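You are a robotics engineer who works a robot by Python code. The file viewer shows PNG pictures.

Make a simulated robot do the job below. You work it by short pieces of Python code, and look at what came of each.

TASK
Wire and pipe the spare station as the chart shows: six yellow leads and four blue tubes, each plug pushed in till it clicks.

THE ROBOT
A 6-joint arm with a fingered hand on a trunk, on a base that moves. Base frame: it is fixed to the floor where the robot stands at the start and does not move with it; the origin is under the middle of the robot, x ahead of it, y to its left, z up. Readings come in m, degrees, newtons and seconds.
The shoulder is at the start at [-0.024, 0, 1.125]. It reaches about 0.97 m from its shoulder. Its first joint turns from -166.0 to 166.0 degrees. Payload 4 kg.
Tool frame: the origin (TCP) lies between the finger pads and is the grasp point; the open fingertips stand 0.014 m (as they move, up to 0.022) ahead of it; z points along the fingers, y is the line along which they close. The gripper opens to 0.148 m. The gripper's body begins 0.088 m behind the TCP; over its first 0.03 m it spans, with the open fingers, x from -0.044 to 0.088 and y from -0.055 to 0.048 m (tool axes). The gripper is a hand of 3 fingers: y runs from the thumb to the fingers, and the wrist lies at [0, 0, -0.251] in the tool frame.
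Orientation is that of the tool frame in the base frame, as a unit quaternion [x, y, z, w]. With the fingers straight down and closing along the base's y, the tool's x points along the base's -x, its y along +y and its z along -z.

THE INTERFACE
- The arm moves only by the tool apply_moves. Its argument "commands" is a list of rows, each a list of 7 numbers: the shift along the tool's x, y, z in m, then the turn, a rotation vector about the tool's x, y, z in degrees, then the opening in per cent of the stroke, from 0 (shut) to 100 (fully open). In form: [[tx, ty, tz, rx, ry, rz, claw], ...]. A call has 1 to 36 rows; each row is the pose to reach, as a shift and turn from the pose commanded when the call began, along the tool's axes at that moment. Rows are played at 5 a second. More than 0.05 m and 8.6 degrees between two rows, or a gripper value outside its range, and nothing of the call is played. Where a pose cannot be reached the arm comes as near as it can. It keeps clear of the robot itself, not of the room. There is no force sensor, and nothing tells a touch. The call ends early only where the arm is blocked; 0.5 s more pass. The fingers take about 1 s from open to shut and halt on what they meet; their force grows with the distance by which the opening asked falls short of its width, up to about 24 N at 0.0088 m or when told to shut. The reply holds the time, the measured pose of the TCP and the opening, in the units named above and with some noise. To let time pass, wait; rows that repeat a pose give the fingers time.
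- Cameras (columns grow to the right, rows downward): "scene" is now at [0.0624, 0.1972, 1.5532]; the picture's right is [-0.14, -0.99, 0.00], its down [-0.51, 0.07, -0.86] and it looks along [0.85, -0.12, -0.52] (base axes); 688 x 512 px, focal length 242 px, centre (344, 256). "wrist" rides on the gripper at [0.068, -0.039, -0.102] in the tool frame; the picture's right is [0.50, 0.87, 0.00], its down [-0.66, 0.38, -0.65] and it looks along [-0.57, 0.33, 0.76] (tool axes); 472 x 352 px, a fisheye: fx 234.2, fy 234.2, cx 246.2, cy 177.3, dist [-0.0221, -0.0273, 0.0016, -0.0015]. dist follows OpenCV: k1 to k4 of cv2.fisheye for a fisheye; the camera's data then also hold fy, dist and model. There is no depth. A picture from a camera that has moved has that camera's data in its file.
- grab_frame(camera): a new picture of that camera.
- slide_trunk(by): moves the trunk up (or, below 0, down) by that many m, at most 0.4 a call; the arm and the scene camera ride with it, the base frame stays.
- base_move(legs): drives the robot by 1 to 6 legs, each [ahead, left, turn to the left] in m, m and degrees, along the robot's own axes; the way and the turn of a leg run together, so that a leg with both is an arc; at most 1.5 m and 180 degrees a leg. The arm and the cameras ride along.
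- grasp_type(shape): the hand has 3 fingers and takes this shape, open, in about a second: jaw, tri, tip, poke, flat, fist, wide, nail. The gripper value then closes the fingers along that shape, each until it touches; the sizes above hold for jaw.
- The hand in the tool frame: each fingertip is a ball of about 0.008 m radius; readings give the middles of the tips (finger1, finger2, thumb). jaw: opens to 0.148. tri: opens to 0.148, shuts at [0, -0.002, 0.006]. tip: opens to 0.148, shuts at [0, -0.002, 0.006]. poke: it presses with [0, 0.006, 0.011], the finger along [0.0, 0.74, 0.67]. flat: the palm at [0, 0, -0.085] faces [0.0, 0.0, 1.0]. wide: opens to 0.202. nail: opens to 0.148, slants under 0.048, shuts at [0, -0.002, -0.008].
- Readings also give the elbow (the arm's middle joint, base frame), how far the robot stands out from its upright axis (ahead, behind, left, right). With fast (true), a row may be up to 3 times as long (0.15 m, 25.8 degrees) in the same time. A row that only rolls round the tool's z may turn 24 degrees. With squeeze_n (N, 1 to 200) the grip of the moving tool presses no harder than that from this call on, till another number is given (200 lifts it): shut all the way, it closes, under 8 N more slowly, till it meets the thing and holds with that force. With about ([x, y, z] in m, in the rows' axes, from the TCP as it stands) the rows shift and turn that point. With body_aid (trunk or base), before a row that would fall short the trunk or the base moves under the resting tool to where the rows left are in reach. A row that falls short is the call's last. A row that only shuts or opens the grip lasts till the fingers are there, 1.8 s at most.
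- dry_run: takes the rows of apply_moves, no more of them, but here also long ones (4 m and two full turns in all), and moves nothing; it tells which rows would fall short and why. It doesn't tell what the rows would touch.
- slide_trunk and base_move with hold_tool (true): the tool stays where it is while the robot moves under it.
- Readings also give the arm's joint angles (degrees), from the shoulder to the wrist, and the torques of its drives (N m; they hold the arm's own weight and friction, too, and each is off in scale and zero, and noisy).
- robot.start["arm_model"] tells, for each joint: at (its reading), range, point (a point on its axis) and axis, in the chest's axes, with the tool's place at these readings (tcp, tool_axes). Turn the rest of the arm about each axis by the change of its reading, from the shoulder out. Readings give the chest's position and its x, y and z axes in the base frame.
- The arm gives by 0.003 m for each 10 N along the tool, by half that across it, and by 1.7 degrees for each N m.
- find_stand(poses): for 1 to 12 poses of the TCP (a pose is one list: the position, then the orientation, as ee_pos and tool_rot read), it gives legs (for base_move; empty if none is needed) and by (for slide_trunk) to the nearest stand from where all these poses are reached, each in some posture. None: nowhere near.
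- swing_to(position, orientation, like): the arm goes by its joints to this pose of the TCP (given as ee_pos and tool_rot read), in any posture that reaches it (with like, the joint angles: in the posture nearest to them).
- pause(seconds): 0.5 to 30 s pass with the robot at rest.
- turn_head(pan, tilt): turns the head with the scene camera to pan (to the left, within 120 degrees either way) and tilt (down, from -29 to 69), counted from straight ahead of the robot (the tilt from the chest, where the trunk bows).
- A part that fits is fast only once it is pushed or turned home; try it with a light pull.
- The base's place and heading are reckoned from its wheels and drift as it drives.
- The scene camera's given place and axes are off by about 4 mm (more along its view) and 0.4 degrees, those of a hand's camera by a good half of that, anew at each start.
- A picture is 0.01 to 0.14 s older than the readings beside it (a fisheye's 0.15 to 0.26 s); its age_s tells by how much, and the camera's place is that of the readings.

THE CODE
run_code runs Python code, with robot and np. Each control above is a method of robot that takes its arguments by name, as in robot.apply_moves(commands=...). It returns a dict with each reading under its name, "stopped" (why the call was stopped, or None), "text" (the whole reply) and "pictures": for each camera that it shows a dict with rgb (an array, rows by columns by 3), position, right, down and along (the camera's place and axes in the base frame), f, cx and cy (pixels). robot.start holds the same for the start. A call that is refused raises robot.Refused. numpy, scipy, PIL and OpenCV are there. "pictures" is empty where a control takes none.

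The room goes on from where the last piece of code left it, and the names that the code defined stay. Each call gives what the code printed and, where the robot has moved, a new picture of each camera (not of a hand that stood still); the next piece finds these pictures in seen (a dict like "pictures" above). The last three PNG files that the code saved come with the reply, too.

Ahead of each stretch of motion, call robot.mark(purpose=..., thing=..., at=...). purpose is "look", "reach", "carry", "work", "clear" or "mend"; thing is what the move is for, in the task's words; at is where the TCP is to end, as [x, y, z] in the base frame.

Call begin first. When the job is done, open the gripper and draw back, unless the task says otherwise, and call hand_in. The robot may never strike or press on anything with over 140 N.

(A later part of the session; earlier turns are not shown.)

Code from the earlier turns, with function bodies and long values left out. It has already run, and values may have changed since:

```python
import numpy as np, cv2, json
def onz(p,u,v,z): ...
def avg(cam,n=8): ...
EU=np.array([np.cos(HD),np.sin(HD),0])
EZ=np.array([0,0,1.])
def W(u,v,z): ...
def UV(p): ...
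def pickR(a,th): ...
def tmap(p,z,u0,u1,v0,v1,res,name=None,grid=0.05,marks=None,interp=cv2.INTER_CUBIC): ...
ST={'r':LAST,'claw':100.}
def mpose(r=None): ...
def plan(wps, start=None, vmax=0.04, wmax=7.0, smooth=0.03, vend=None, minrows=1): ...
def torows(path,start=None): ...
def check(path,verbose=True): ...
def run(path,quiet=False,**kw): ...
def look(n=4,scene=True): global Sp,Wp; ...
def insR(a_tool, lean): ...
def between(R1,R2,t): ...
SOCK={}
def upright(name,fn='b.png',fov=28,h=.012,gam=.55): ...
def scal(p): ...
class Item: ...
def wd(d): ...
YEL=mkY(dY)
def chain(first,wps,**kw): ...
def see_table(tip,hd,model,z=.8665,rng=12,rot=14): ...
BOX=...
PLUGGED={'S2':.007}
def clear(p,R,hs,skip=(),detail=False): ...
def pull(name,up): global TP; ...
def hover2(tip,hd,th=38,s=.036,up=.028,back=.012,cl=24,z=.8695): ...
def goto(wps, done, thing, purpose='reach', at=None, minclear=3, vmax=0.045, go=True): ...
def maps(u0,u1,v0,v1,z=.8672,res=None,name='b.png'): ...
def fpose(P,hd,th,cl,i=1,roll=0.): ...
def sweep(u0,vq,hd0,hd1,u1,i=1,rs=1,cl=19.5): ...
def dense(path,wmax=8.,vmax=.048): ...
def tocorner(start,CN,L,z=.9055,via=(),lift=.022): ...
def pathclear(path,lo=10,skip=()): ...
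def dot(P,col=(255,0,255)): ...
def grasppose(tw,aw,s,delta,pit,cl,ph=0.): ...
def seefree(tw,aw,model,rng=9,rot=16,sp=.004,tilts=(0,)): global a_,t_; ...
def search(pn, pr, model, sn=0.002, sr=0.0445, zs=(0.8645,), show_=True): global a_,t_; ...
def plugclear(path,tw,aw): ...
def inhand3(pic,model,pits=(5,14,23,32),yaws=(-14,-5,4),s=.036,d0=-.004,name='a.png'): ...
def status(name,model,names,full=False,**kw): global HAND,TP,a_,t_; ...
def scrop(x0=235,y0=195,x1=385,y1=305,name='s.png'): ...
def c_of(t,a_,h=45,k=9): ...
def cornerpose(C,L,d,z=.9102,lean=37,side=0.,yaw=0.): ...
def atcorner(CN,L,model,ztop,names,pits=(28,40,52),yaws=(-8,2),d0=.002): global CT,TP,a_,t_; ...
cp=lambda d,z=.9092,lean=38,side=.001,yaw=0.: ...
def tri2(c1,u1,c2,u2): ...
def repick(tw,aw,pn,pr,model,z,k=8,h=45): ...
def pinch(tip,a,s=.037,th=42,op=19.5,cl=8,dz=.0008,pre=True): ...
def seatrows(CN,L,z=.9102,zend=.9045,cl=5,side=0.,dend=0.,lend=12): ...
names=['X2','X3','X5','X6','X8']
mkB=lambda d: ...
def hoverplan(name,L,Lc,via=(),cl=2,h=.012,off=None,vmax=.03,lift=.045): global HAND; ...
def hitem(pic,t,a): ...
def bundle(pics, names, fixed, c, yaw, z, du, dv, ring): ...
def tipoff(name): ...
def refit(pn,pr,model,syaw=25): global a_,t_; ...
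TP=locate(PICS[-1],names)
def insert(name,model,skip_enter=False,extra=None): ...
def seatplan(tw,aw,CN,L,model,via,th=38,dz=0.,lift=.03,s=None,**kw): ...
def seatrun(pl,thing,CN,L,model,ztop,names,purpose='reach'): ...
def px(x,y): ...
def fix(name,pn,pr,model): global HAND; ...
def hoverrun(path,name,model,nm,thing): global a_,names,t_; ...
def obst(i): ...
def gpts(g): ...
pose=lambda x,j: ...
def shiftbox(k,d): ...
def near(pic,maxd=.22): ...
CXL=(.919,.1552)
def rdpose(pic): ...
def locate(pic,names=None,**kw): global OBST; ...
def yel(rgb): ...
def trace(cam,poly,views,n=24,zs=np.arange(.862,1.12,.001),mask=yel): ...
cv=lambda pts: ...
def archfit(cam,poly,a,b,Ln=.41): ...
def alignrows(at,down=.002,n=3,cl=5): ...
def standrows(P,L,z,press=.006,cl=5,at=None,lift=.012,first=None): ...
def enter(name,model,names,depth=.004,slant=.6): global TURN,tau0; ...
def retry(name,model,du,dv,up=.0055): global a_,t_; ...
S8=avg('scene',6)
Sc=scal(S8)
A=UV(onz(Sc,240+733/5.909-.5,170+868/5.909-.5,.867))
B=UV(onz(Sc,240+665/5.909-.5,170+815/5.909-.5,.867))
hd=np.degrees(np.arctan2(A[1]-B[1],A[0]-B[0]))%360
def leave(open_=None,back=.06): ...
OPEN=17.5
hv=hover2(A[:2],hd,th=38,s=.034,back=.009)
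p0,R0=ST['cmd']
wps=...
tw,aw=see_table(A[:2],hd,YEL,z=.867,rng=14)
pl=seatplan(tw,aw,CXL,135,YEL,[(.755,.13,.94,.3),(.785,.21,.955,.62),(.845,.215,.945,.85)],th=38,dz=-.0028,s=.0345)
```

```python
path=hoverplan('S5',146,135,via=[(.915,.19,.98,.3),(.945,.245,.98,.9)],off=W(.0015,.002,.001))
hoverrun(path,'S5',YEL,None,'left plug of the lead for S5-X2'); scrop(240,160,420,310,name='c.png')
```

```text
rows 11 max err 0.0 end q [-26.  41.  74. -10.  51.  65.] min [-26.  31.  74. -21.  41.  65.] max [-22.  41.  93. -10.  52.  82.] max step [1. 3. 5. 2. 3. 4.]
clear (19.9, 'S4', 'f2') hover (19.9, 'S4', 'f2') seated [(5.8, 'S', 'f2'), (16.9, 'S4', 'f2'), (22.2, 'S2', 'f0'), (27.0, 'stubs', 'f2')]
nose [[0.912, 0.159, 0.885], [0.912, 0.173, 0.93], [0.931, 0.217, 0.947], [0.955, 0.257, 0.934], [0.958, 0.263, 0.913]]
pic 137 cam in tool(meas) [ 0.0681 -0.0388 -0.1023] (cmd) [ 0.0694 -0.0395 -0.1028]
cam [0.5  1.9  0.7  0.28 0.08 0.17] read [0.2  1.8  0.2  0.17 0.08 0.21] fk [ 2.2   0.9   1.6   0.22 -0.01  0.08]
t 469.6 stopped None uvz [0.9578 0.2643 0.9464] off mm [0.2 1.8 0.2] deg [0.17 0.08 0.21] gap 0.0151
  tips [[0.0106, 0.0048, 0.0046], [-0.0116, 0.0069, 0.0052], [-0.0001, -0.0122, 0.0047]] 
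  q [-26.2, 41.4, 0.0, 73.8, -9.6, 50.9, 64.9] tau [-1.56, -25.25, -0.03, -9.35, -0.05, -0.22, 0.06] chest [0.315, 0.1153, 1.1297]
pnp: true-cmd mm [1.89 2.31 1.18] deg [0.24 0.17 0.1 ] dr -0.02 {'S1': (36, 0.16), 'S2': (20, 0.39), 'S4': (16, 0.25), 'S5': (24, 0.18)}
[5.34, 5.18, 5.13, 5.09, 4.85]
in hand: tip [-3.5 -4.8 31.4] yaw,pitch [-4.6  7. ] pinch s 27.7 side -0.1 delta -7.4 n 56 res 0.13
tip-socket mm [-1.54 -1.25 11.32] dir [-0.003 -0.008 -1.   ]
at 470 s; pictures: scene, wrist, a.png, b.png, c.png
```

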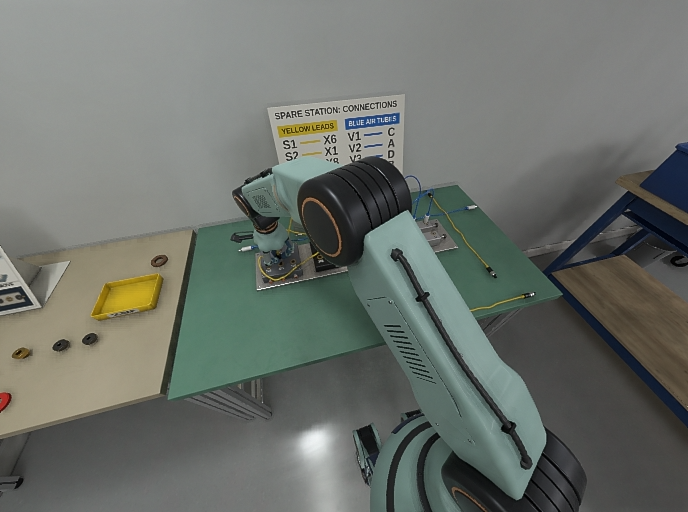

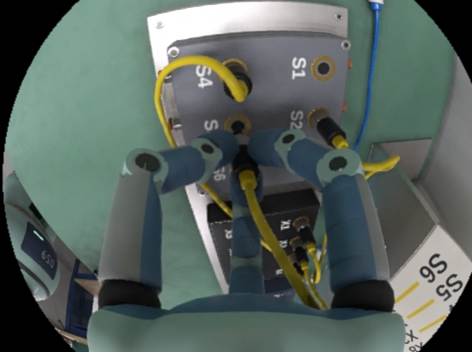

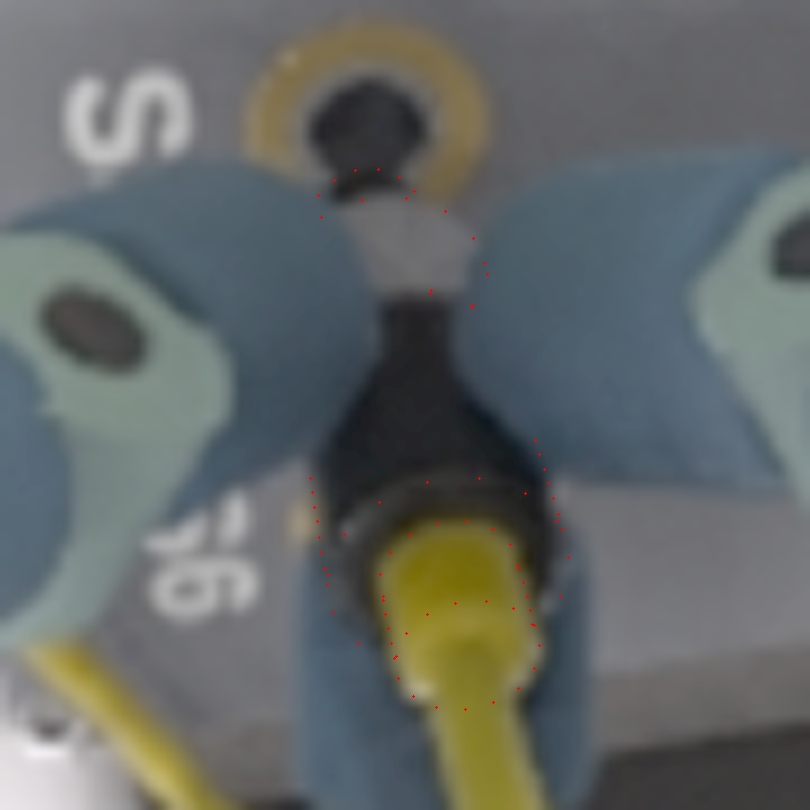

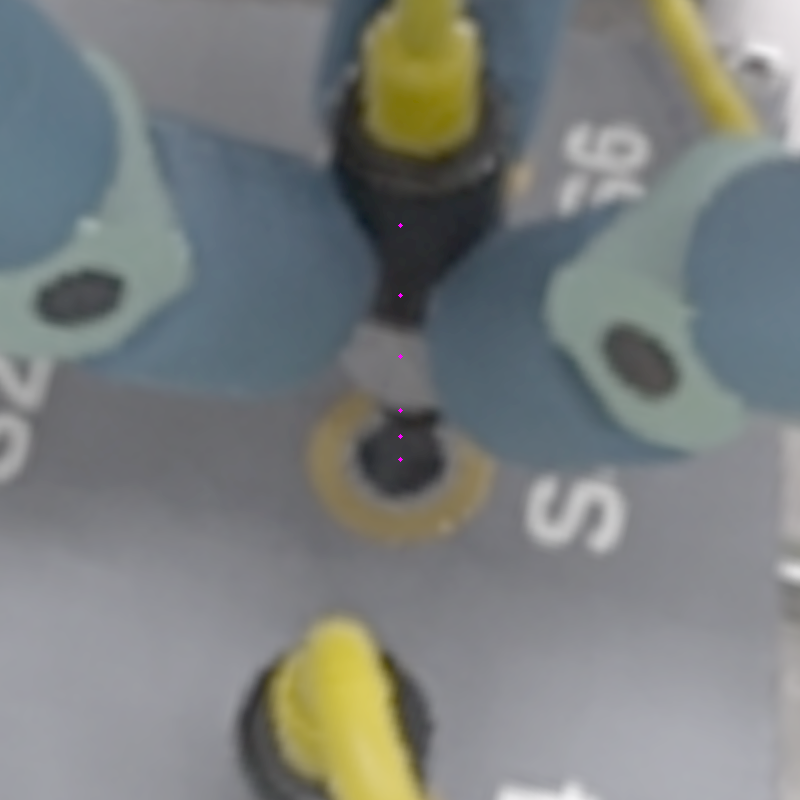

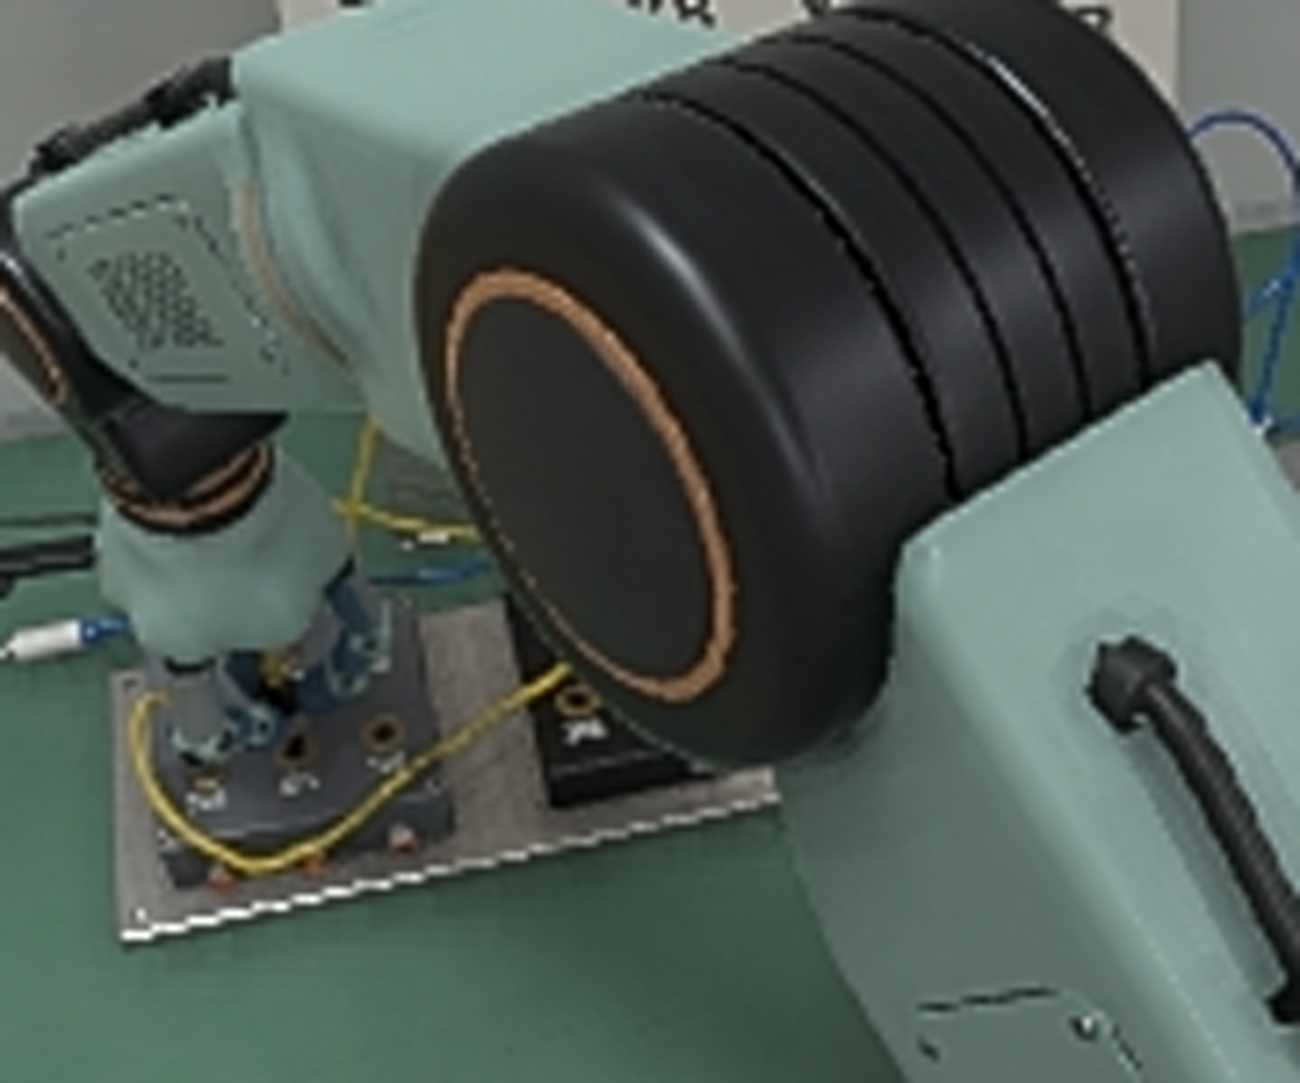

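```python
import inspect
insert('S5',YEL)
```

```text
pic 138 cam in tool(meas) [ 0.0683 -0.0396 -0.1012] (cmd) [ 0.0703 -0.0404 -0.1042]
cam [0.1  2.8  2.4  0.03 0.05 0.16] read [-0.1   1.9   3.2  -0.11  0.15  0.13] fk [ 1.1   1.8   3.   -0.03  0.1   0.09]
t 471.4 stopped None uvz [0.959  0.2655 0.934 ] off mm [-0.1  1.9  3.2] deg [-0.11  0.15  0.13] gap 0.0156
  tips [[0.0106, 0.0048, 0.0046], [-0.0116, 0.0069, 0.0052], [-0.0001, -0.0122, 0.0047]] 
  q [-26.2, 42.6, 0.0, 74.0, -9.6, 49.4, 65.1] tau [-0.64, -23.28, -0.16, -7.9, -0.13, 0.16, 0.03] chest [0.3149, 0.1152, 1.1297]
pnp: true-cmd mm [1.48 2.34 2.37] deg [ 0.05  0.21 -0.03] dr 0.03 {'S1': (36, 0.12), 'S2': (19, 0.54), 'S4': (14, 0.15), 'S5': (5, 0.66)}
in hand: tip [-2.8 -4.3 31.3] yaw,pitch [-3.   6.5] pinch s 27.4 side -0.1 delta -7.1 n 59 res 0.22
tip-socket mm [ 0.46  0.24 -2.62] dir [ 0.023  0.015 -1.   ]
F 3.0
pic 139 cam in tool(meas) [ 0.0671 -0.0378 -0.102 ] (cmd) [ 0.0691 -0.0394 -0.1122]
cam [-0.5   1.6  10.    0.26 -0.23  0.1 ] read [-0.9   3.    9.9   0.18 -0.36  0.15] fk [-0.9   2.2  10.3   0.22 -0.31  0.14]
t 473.3 stopped None uvz [0.9582 0.2666 0.9239] off mm [-0.9  3.   9.9] deg [ 0.18 -0.36  0.15] gap 0.0159
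  tips [[0.0107, 0.0049, 0.0025], [-0.0096, 0.0064, 0.0041], [0.0006, -0.0129, 0.0043]] 
  q [-26.1, 43.3, 0.0, 74.4, -9.7, 47.9, 65.2] tau [2.36, -10.16, 0.24, 0.45, -0.28, 0.92, 0.03] chest [0.3117, 0.114, 1.1288]
pnp: true-cmd mm [ 1.25  2.75 11.11] deg [ 0.34 -0.14  0.03] dr 0.02 {'S1': (35, 0.19), 'S2': (17, 0.39), 'S4': (14, 0.19), 'S5': (3, 0.78)}
in hand: tip [-2.6 -3.5 28.8] yaw,pitch [-4.6  5.8] pinch s 26.5 side -0.5 delta -6.6 n 57 res 0.23
tip-socket mm [ 0.72  0.56 -8.09] dir [ 0.024 -0.01  -1.   ]
F 23.0
==> not home
at 473 s; pictures: scene, wrist, a.png, b.png
```

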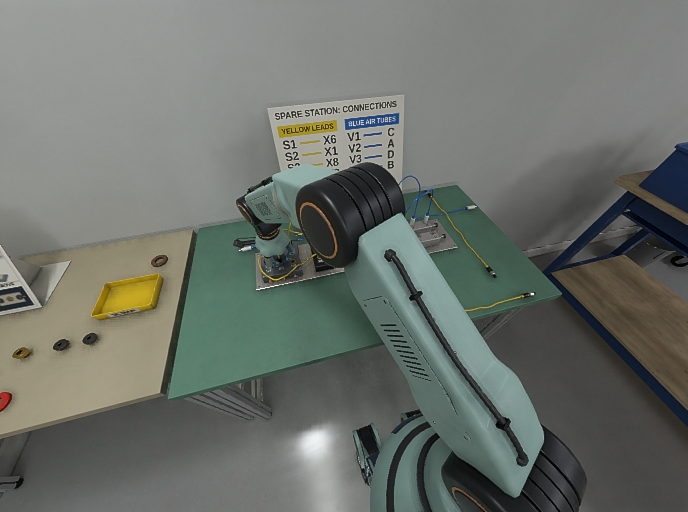

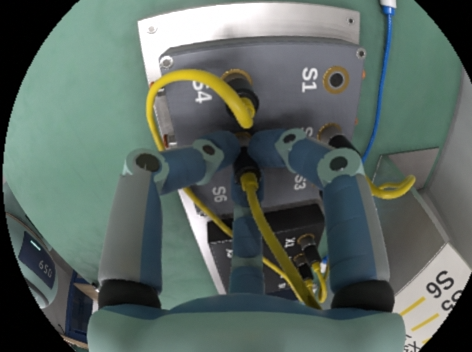

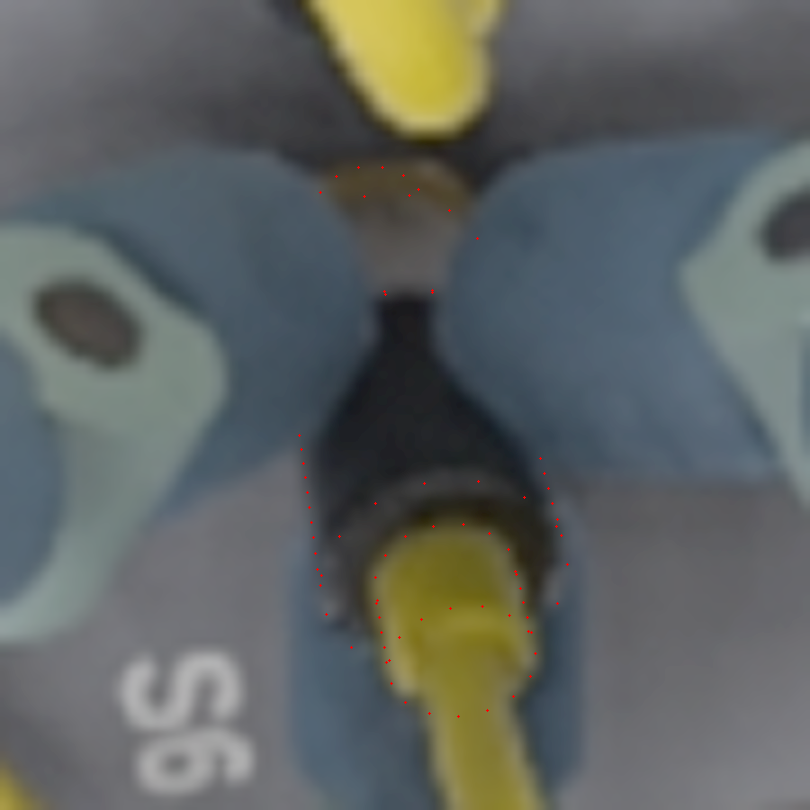

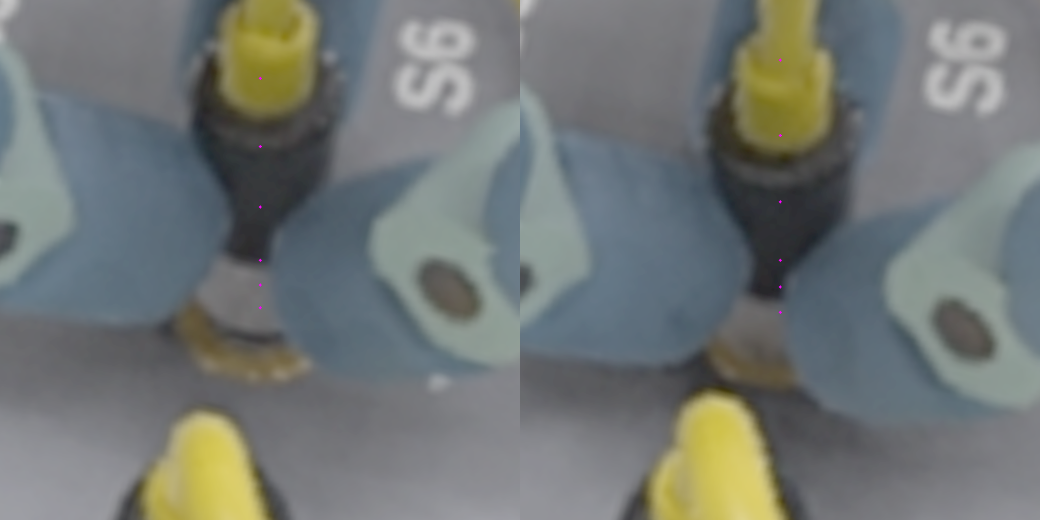

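```python
dz=mpose()[0][2]-ST['cmd'][0][2]; z1=TP[0][2]
pull('S5',dz+.0048); print('hand rose',(TP[0][2]-z1)*1000); status('S5',YEL,names); _=upright('S5',fov=22,h=.010,gam=.5)
```

```text
pic 140 cam in tool(meas) [ 0.0694 -0.0394 -0.1018] (cmd) [ 0.0689 -0.0406 -0.1002]
cam [-0.6   1.9  -1.8   0.11  0.22  0.15] read [-1.    0.4  -1.8   0.03  0.08  0.14] fk [-1.8   1.6  -2.3   0.01  0.29  0.14]
t 474.8 stopped None uvz [0.9581 0.2639 0.9269] off mm [-1.   0.4 -1.8] deg [0.03 0.08 0.14] gap 0.0154
  tips [[0.0098, 0.0042, 0.0029], [-0.0096, 0.0064, 0.0041], [0.0002, -0.0126, 0.0055]] 
  q [-26.1, 43.1, 0.0, 74.3, -9.5, 48.7, 65.0] tau [0.59, -28.97, -0.33, -11.65, -0.5, -0.17, 0.04] chest [0.3129, 0.1148, 1.1298]
pnp: true-cmd mm [ 1.54  2.03 -2.2 ] deg [0.25 0.31 0.02] dr -0.02 {'S1': (36, 0.27), 'S2': (18, 0.52), 'S4': (14, 0.22), 'S5': (1, 0.89)}
F -5.7
hand rose 1.3497242839202173
pnp: true-cmd mm [ 1.54  2.03 -2.2 ] deg [0.25 0.31 0.02] dr -0.02 {'S1': (36, 0.27), 'S2': (18, 0.52), 'S4': (14, 0.22), 'S5': (1, 0.89)}
in hand: tip [-2.1 -3.8 31.1] yaw,pitch [-2.5  5.7] pinch s 28.5 side -0.1 delta -6.4 n 50 res 0.21
tip-socket mm [ 1.17  0.4  -9.07] dir [ 0.038  0.018 -0.999]
at 475 s; pictures: scene, wrist, a.png, b.png
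```

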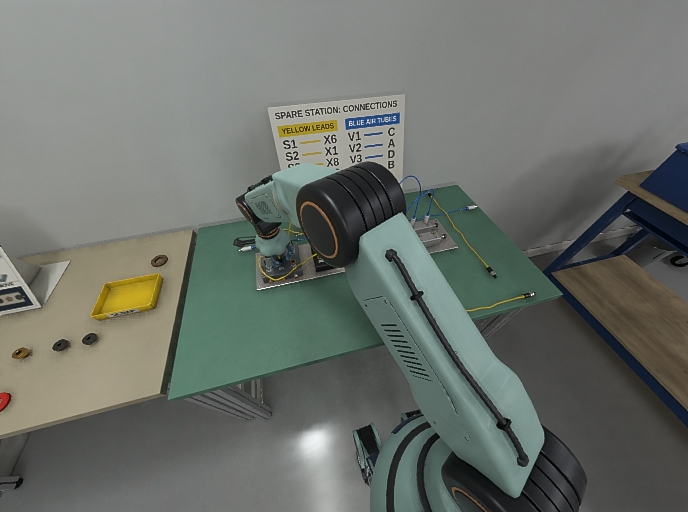

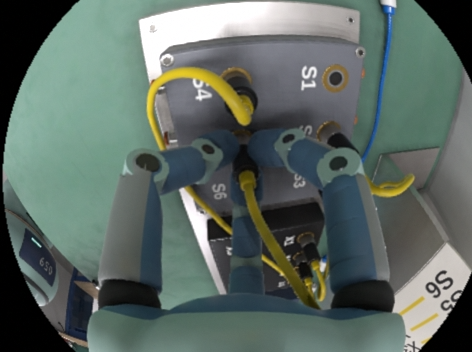

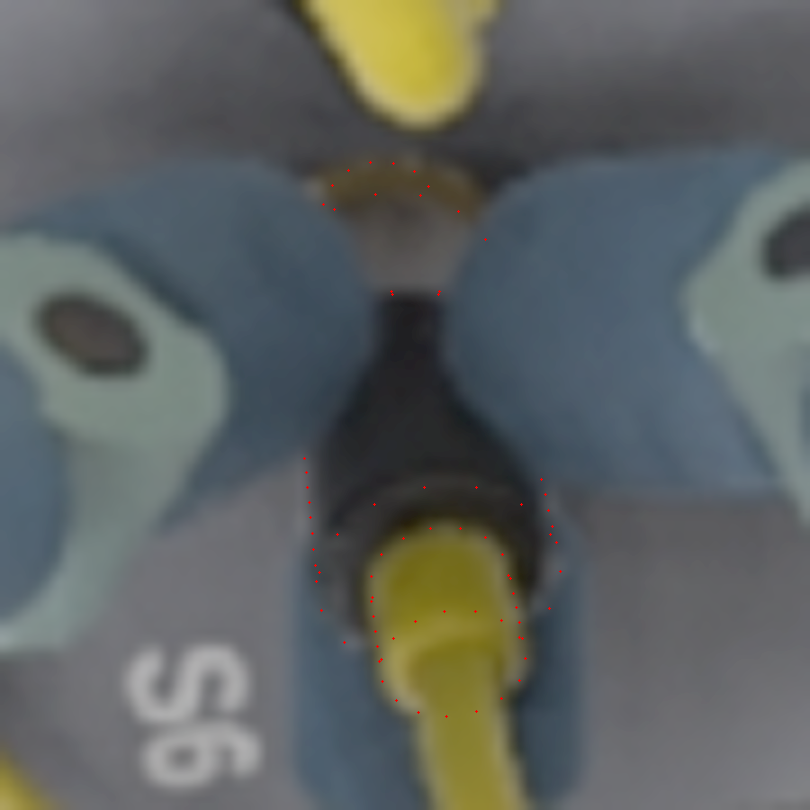

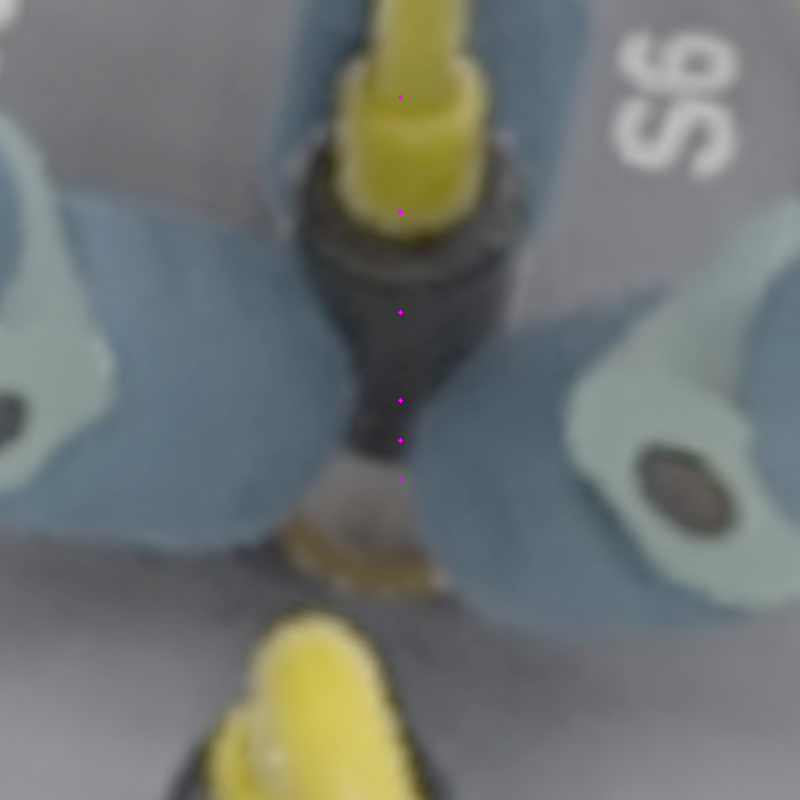

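```python
PLUGGED['S5']=.0075
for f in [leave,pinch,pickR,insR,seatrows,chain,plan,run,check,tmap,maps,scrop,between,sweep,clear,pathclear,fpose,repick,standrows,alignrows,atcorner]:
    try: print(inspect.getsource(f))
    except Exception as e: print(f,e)
print({k:np.round(UV(v),4).tolist() for k,v in SOCK.items()})
print(BOX); print(PLUGGED)
```

```text
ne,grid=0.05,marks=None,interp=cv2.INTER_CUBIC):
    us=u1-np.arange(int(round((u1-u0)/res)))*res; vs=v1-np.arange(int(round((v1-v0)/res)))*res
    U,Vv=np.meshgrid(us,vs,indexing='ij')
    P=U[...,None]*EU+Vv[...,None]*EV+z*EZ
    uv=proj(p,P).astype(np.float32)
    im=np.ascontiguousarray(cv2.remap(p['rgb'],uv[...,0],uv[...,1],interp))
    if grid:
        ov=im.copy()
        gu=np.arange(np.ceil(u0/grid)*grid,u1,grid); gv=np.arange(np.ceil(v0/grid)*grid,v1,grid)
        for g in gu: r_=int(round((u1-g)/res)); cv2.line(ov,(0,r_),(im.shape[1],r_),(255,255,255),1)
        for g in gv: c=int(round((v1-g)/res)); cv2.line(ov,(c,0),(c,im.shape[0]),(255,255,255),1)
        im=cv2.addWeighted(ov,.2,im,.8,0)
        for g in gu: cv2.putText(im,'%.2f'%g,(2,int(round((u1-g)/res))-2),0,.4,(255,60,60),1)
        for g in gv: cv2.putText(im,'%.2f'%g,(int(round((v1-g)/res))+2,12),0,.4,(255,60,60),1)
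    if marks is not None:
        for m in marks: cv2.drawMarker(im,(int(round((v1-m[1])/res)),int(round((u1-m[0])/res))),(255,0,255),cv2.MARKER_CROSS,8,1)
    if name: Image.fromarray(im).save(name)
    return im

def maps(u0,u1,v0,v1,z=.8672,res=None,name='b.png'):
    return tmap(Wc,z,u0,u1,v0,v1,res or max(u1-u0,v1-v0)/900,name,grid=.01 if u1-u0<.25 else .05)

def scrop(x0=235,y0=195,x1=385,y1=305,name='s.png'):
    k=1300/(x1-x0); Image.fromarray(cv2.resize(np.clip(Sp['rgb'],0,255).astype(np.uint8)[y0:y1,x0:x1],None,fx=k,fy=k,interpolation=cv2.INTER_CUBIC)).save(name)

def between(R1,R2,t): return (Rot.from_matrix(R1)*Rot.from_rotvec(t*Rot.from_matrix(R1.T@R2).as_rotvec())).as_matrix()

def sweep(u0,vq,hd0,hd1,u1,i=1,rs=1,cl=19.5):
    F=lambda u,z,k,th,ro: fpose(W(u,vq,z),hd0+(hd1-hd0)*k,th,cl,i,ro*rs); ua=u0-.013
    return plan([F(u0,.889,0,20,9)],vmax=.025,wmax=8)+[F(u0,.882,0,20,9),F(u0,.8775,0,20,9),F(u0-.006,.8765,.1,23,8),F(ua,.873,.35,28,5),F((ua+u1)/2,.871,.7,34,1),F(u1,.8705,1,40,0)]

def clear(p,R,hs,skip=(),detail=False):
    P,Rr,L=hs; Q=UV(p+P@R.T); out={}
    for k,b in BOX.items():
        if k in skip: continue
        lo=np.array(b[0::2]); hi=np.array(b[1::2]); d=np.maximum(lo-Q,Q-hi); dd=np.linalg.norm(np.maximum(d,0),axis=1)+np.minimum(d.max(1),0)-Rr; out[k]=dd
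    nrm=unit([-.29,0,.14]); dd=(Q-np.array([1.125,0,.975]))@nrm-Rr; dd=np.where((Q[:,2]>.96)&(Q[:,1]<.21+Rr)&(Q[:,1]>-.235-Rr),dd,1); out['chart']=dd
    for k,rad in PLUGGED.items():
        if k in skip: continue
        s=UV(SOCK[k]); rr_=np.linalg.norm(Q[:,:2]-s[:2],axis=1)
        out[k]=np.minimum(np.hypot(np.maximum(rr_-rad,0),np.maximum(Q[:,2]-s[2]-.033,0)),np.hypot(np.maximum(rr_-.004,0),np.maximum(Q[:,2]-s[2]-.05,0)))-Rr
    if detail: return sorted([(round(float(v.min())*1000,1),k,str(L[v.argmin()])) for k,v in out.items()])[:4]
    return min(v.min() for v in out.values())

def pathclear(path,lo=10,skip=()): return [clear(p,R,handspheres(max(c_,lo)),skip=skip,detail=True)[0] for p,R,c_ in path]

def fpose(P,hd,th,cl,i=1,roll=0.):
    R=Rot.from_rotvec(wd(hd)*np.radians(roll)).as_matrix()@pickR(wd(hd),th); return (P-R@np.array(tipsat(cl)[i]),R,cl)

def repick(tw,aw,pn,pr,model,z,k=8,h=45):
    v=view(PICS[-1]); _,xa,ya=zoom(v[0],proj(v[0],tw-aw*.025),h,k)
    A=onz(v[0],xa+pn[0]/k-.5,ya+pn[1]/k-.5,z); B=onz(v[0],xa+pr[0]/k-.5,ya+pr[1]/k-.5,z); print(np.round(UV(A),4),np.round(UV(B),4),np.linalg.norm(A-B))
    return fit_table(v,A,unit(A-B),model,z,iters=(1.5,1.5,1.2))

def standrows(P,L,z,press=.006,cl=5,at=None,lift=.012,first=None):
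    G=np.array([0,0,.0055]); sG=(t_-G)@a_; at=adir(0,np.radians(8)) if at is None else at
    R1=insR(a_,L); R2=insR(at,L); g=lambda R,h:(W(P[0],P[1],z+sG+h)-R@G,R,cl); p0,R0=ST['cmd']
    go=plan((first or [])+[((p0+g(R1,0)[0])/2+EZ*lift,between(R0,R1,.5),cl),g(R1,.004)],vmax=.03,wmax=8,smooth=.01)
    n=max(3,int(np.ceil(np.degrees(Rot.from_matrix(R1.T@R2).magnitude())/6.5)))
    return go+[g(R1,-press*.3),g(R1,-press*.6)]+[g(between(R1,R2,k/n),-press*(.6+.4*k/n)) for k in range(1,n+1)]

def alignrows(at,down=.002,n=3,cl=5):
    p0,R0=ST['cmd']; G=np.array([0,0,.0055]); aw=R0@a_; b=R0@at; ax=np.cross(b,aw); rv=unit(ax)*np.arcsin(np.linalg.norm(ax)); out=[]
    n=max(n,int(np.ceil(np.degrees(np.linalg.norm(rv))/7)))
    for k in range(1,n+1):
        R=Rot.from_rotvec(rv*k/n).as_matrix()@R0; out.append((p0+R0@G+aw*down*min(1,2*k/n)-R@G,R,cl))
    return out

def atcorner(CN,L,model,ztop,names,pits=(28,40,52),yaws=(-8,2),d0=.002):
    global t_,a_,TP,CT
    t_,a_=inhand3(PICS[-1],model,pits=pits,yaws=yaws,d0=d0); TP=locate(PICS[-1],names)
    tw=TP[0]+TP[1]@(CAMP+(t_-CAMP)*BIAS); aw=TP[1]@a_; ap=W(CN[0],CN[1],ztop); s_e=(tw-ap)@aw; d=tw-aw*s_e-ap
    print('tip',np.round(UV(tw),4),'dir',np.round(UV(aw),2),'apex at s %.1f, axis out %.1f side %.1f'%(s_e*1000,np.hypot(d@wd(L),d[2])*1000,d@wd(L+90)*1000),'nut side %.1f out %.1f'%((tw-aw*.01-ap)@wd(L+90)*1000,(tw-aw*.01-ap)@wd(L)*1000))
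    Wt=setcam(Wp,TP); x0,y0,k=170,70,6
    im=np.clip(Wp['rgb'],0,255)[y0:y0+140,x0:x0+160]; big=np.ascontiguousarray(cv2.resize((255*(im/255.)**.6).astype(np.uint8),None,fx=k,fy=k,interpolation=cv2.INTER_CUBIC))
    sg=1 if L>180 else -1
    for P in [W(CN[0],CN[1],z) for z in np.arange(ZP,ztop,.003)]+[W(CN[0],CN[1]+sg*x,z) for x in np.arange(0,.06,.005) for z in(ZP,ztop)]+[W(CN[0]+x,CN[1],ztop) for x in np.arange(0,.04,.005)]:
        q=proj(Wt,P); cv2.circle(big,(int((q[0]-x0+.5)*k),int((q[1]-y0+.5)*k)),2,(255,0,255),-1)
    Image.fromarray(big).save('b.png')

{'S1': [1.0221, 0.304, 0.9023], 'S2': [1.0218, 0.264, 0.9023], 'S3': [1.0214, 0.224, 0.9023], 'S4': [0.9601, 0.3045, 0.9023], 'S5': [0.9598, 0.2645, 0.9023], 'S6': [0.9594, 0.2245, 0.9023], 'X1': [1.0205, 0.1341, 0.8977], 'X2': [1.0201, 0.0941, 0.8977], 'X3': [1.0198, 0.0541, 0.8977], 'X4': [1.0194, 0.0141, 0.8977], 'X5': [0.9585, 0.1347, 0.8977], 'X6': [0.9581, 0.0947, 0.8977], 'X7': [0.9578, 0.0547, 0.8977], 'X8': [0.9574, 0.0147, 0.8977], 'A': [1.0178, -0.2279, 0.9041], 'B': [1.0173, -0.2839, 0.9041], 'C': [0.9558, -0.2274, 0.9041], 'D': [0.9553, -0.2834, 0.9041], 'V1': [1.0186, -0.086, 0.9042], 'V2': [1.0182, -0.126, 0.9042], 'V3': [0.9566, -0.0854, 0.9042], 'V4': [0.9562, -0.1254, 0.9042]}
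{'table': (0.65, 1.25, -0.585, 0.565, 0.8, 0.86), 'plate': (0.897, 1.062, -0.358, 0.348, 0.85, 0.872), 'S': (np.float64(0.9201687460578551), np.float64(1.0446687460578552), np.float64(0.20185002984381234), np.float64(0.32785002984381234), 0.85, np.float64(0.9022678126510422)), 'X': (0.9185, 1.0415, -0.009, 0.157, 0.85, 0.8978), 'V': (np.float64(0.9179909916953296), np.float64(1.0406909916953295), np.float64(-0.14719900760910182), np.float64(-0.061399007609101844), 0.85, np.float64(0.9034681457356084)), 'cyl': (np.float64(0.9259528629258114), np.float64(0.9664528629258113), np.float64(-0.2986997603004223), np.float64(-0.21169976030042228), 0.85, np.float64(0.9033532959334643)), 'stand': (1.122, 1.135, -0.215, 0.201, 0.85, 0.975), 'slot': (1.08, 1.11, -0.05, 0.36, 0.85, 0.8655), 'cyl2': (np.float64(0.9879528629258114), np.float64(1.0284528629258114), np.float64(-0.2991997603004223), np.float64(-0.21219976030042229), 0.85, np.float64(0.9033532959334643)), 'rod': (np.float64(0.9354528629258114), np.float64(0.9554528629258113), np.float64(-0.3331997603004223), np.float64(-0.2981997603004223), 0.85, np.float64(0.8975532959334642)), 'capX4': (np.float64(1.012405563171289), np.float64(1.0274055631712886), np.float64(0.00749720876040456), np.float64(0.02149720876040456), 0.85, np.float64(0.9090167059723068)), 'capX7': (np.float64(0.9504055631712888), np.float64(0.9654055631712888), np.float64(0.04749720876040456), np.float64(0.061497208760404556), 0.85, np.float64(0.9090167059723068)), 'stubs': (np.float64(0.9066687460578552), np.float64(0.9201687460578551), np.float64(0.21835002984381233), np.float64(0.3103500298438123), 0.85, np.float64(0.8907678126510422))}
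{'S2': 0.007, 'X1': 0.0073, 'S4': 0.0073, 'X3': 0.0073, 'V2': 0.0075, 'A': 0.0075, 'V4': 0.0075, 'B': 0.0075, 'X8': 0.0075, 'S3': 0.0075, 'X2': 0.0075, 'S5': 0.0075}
at 475 s; pictures: none, as the robot has not moved
```

```python
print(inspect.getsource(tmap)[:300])
_=tmap(Sp,.866,.6,1.3,-.65,.62,.001,'b.png',grid=.05)
scrop(230,160,570,340)
```

```text
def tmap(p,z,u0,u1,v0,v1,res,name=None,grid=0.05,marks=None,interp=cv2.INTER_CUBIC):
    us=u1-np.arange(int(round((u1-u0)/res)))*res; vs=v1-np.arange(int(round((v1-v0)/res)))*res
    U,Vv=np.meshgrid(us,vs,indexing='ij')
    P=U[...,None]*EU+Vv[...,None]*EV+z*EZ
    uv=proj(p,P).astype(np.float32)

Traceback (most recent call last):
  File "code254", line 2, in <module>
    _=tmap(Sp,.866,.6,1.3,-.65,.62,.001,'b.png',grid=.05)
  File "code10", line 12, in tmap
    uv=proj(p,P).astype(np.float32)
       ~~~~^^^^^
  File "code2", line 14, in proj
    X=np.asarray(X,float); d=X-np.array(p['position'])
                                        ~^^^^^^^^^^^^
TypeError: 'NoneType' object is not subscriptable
at 475 s; pictures: none, as the robot has not moved
```

```python
Sp=avg('scene',6)
_=tmap(Sp,.866,.6,1.3,-.65,.62,.001,'b.png',grid=.05)
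scrop(230,160,570,340)
```

```text
at 475 s; pictures: b.png, s.png
```

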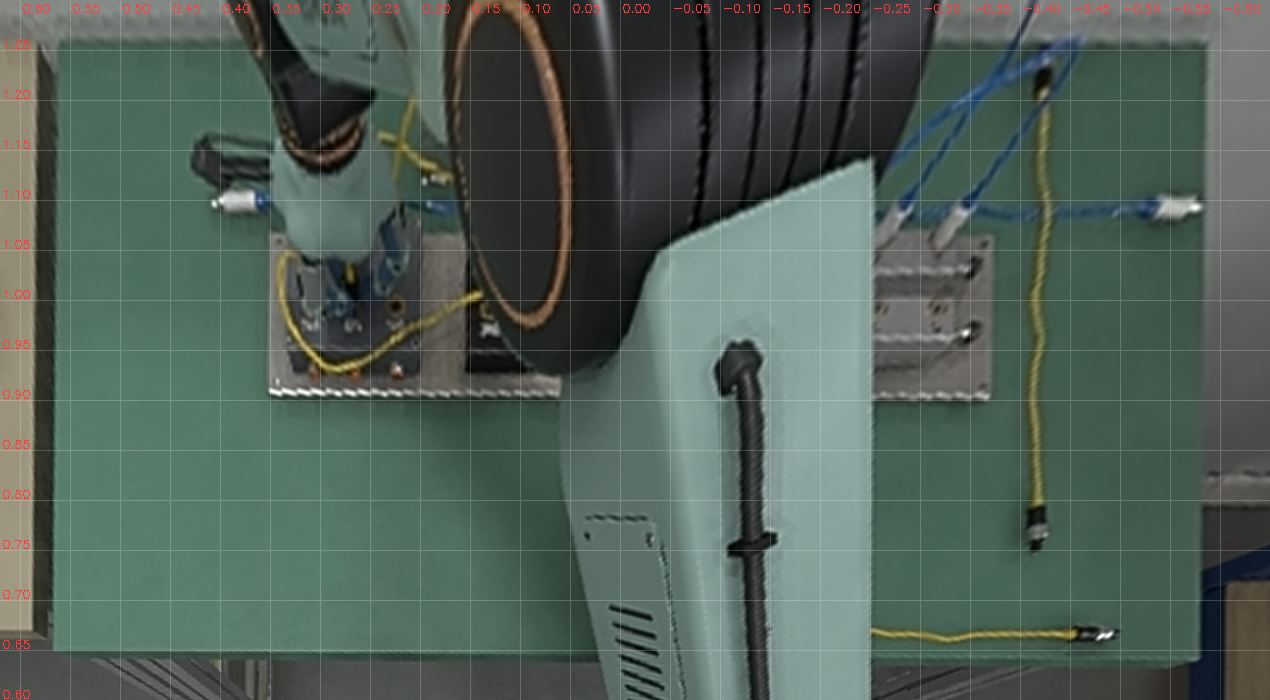

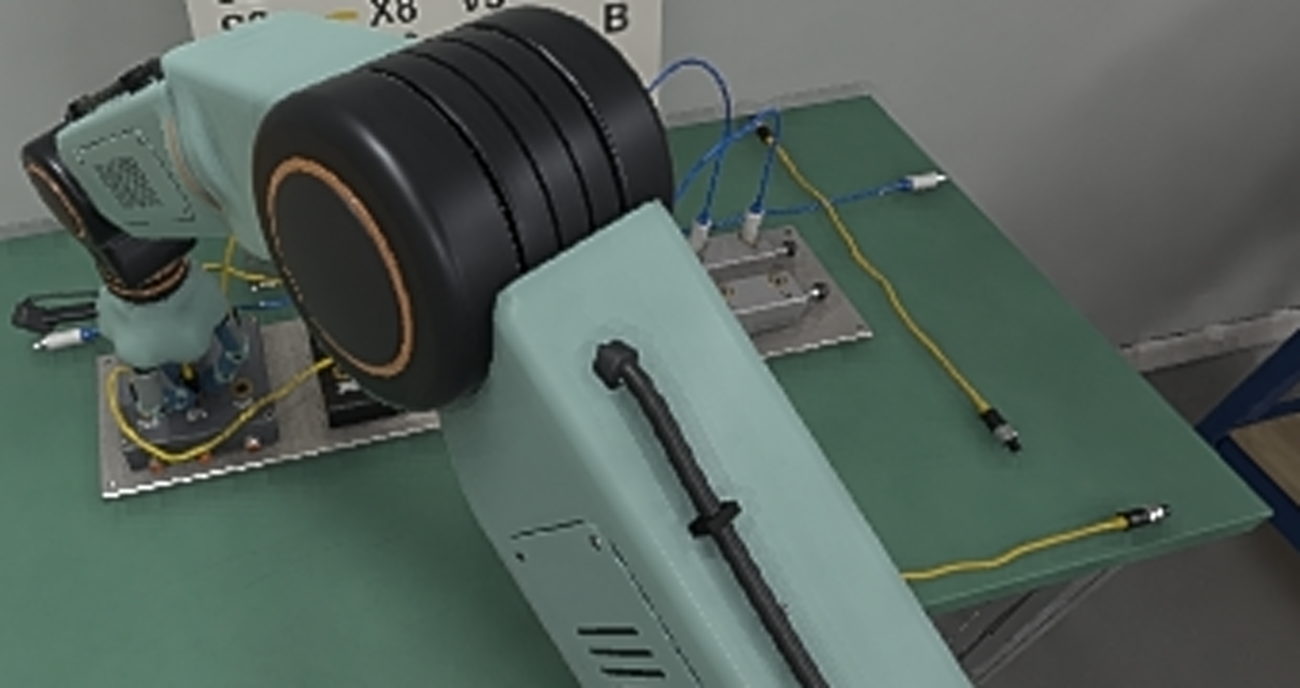

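```python
R0=ST['cmd'][1]
hv=hover2((.668,.007),90,th=38,s=.0345)
print(UV(hv[0]), UV(hv[0]-hv[1][:,2]*.251))
wps=[(W(.93,.262,1.0),R0,20),(W(.84,.19,1.0),between(R0,hv[1],.35),24),(W(.72,.02,.95),between(R0,hv[1],.85),24),hv]
first,wp=leave(); path=chain(first,[wp]+wps,vmax=.045,wmax=8); qs,es=check(path)
print(np.round(qs[::3]))
print([ (j['range']) for j in robot.start['arm_model']['joints']] if 'joints' in robot.start['arm_model'] else robot.start['arm_model'])
down,grip=pinch(W(.668,.007,.867),wd(90),s=.0345,th=38,pre=False)
d=robot.dry_run(commands=torows([path[5],path[10],path[-6],path[-1],grip])); print(d['text'] if isinstance(d,dict) else d)
```

```text
[ 0.668      -0.03569801  0.90757695] [ 0.668      -0.19022904  1.10536764]
rows 16 max err 0.0 end q [ 32.  25. 133.  48.  51.  15.] min [-27.  15.  74. -10.  43.  15.] max [ 32.  43. 133.  48.  54.  66.] max step [8. 6. 8. 8. 3. 8.]
[[-26.  43.  74. -10.  48.  65.]
 [-27.  38.  74.  -9.  54.  65.]
 [-20.  23.  98.   7.  47.  63.]
 [ -3.  15. 118.  31.  43.  45.]
 [ 20.  18. 130.  46.  49.  25.]
 [ 32.  25. 133.  48.  51.  15.]]
{'at': [-2.55, -5.92, 0.0, 117.19, -0.39, 61.12, -87.29], 'range': [[-164.0, 164.0], [-84.0, 118.0], [0.0, 0.0], [2.0, 147.0], [-164.0, 164.0], [-115.0, 115.0], [-172.0, 172.0]], 'point': [[0.03, 0.0, -0.1675], [0.03, 0.0, 0.0], [0.0184, -0.0005, 0.1117], [0.0292, 0.0, 0.3763], [0.146, 0.0052, 0.3716], [0.3647, 0.0149, 0.2864], [0.374, 0.0149, 0.217]], 'axis': [[0.0, 0.0, -1.0], [-0.0445, 0.999, 0.0], [0.0, 0.0, 0.0], [-0.0445, 0.999, 0.0], [0.9309, 0.0415, -0.3628], [-0.047, 0.9989, -0.0063], [0.1325, 0.0, -0.9912]], 'slides': [False, False, False, False, False, False, False], 'tcp': [0.3979, 0.0149, 0.0379], 'tool_axes': [[-0.9912, -0.0001, -0.1325], [-0.0001, 1.0, 0.0], [0.1325, 0.0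, -0.9912]]}
every row is in reach
fingertips at the last pose, as now bent (base frame): [[0.645, 0.21, 0.874], [0.627, 0.201, 0.872], [0.631, 0.22, 0.883]]
at 475 s; pictures: scene, wrist
```

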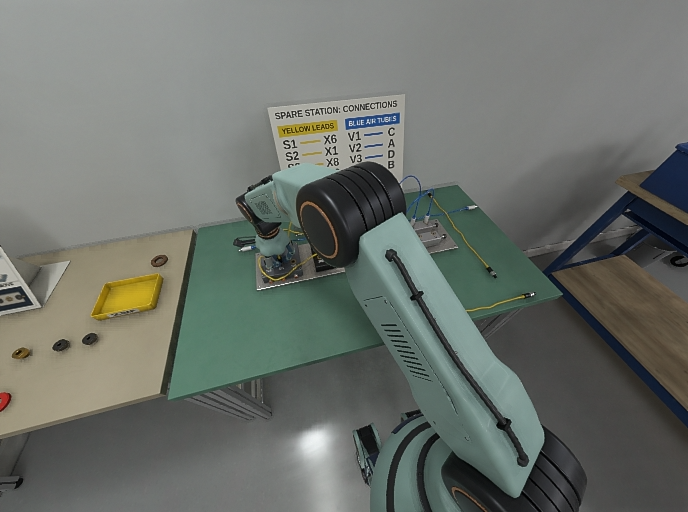

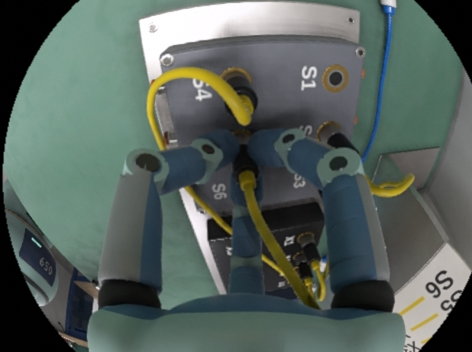

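```python
wps=[(W(.945,.277,1.0),R0,20),(W(.87,.25,1.005),between(R0,hv[1],.15),24),(W(.72,.02,.95),between(R0,hv[1],.85),24),hv]
goto(wps,"yellow plug in S5","left plug of the yellow lead for S1-X6")
tw,aw=see_table((.668,.007),90,YEL,z=.867,rng=14)
_=tmap(Sp,.866,.6,1.3,-.65,.62,.001,'b.png',grid=.05)
```

```text
rows 16 max err 0.0 end q [ 32.  25. 133.  48.  51.  15.] min [-28.  15.  74. -10.  42.  15.] max [ 32.  43. 133.  48.  54.  69.] max step [ 8.  6. 10.  9.  4.  8.]
clear [(1.6, 'S5', 'f0'), (5.6, 'S5', 'f0'), (7.8, 'S5', 'f0'), (23.4, 'S5', 'f1')] (26.8, 'table', 'f0')
pic 141 cam in tool(meas) [ 0.0683 -0.04   -0.1029] (cmd) [ 0.0676 -0.0412 -0.1031]
cam [-0.1   0.9   2.2  -0.03 -0.06 -0.21] read [-0.6   0.8   0.8  -0.07 -0.04 -0.13] fk [-0.7   1.7  -0.4  -0.06 -0.05 -0.04]
t 479.8 stopped None uvz [ 0.6674 -0.0349  0.9084] off mm [-0.6  0.8  0.8] deg [-0.07 -0.04 -0.13] gap 0.0355
  tips [[0.0224, 0.0131, 0.0062], [-0.0217, 0.0133, 0.0061], [-0.0001, -0.0249, 0.0061]] 
  q [31.7, 24.4, 0.0, 132.9, 48.1, 50.9, 15.1] tau [0.44, -16.01, -0.1, -3.71, 0.15, 0.85, 0.06] chest [0.3127, 0.1152, 1.1282]
tip [0.6646 0.0066 0.867 ] dir 90.0 n 98 res 0.21
at 480 s; pictures: scene, wrist, a.png, b.png
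```

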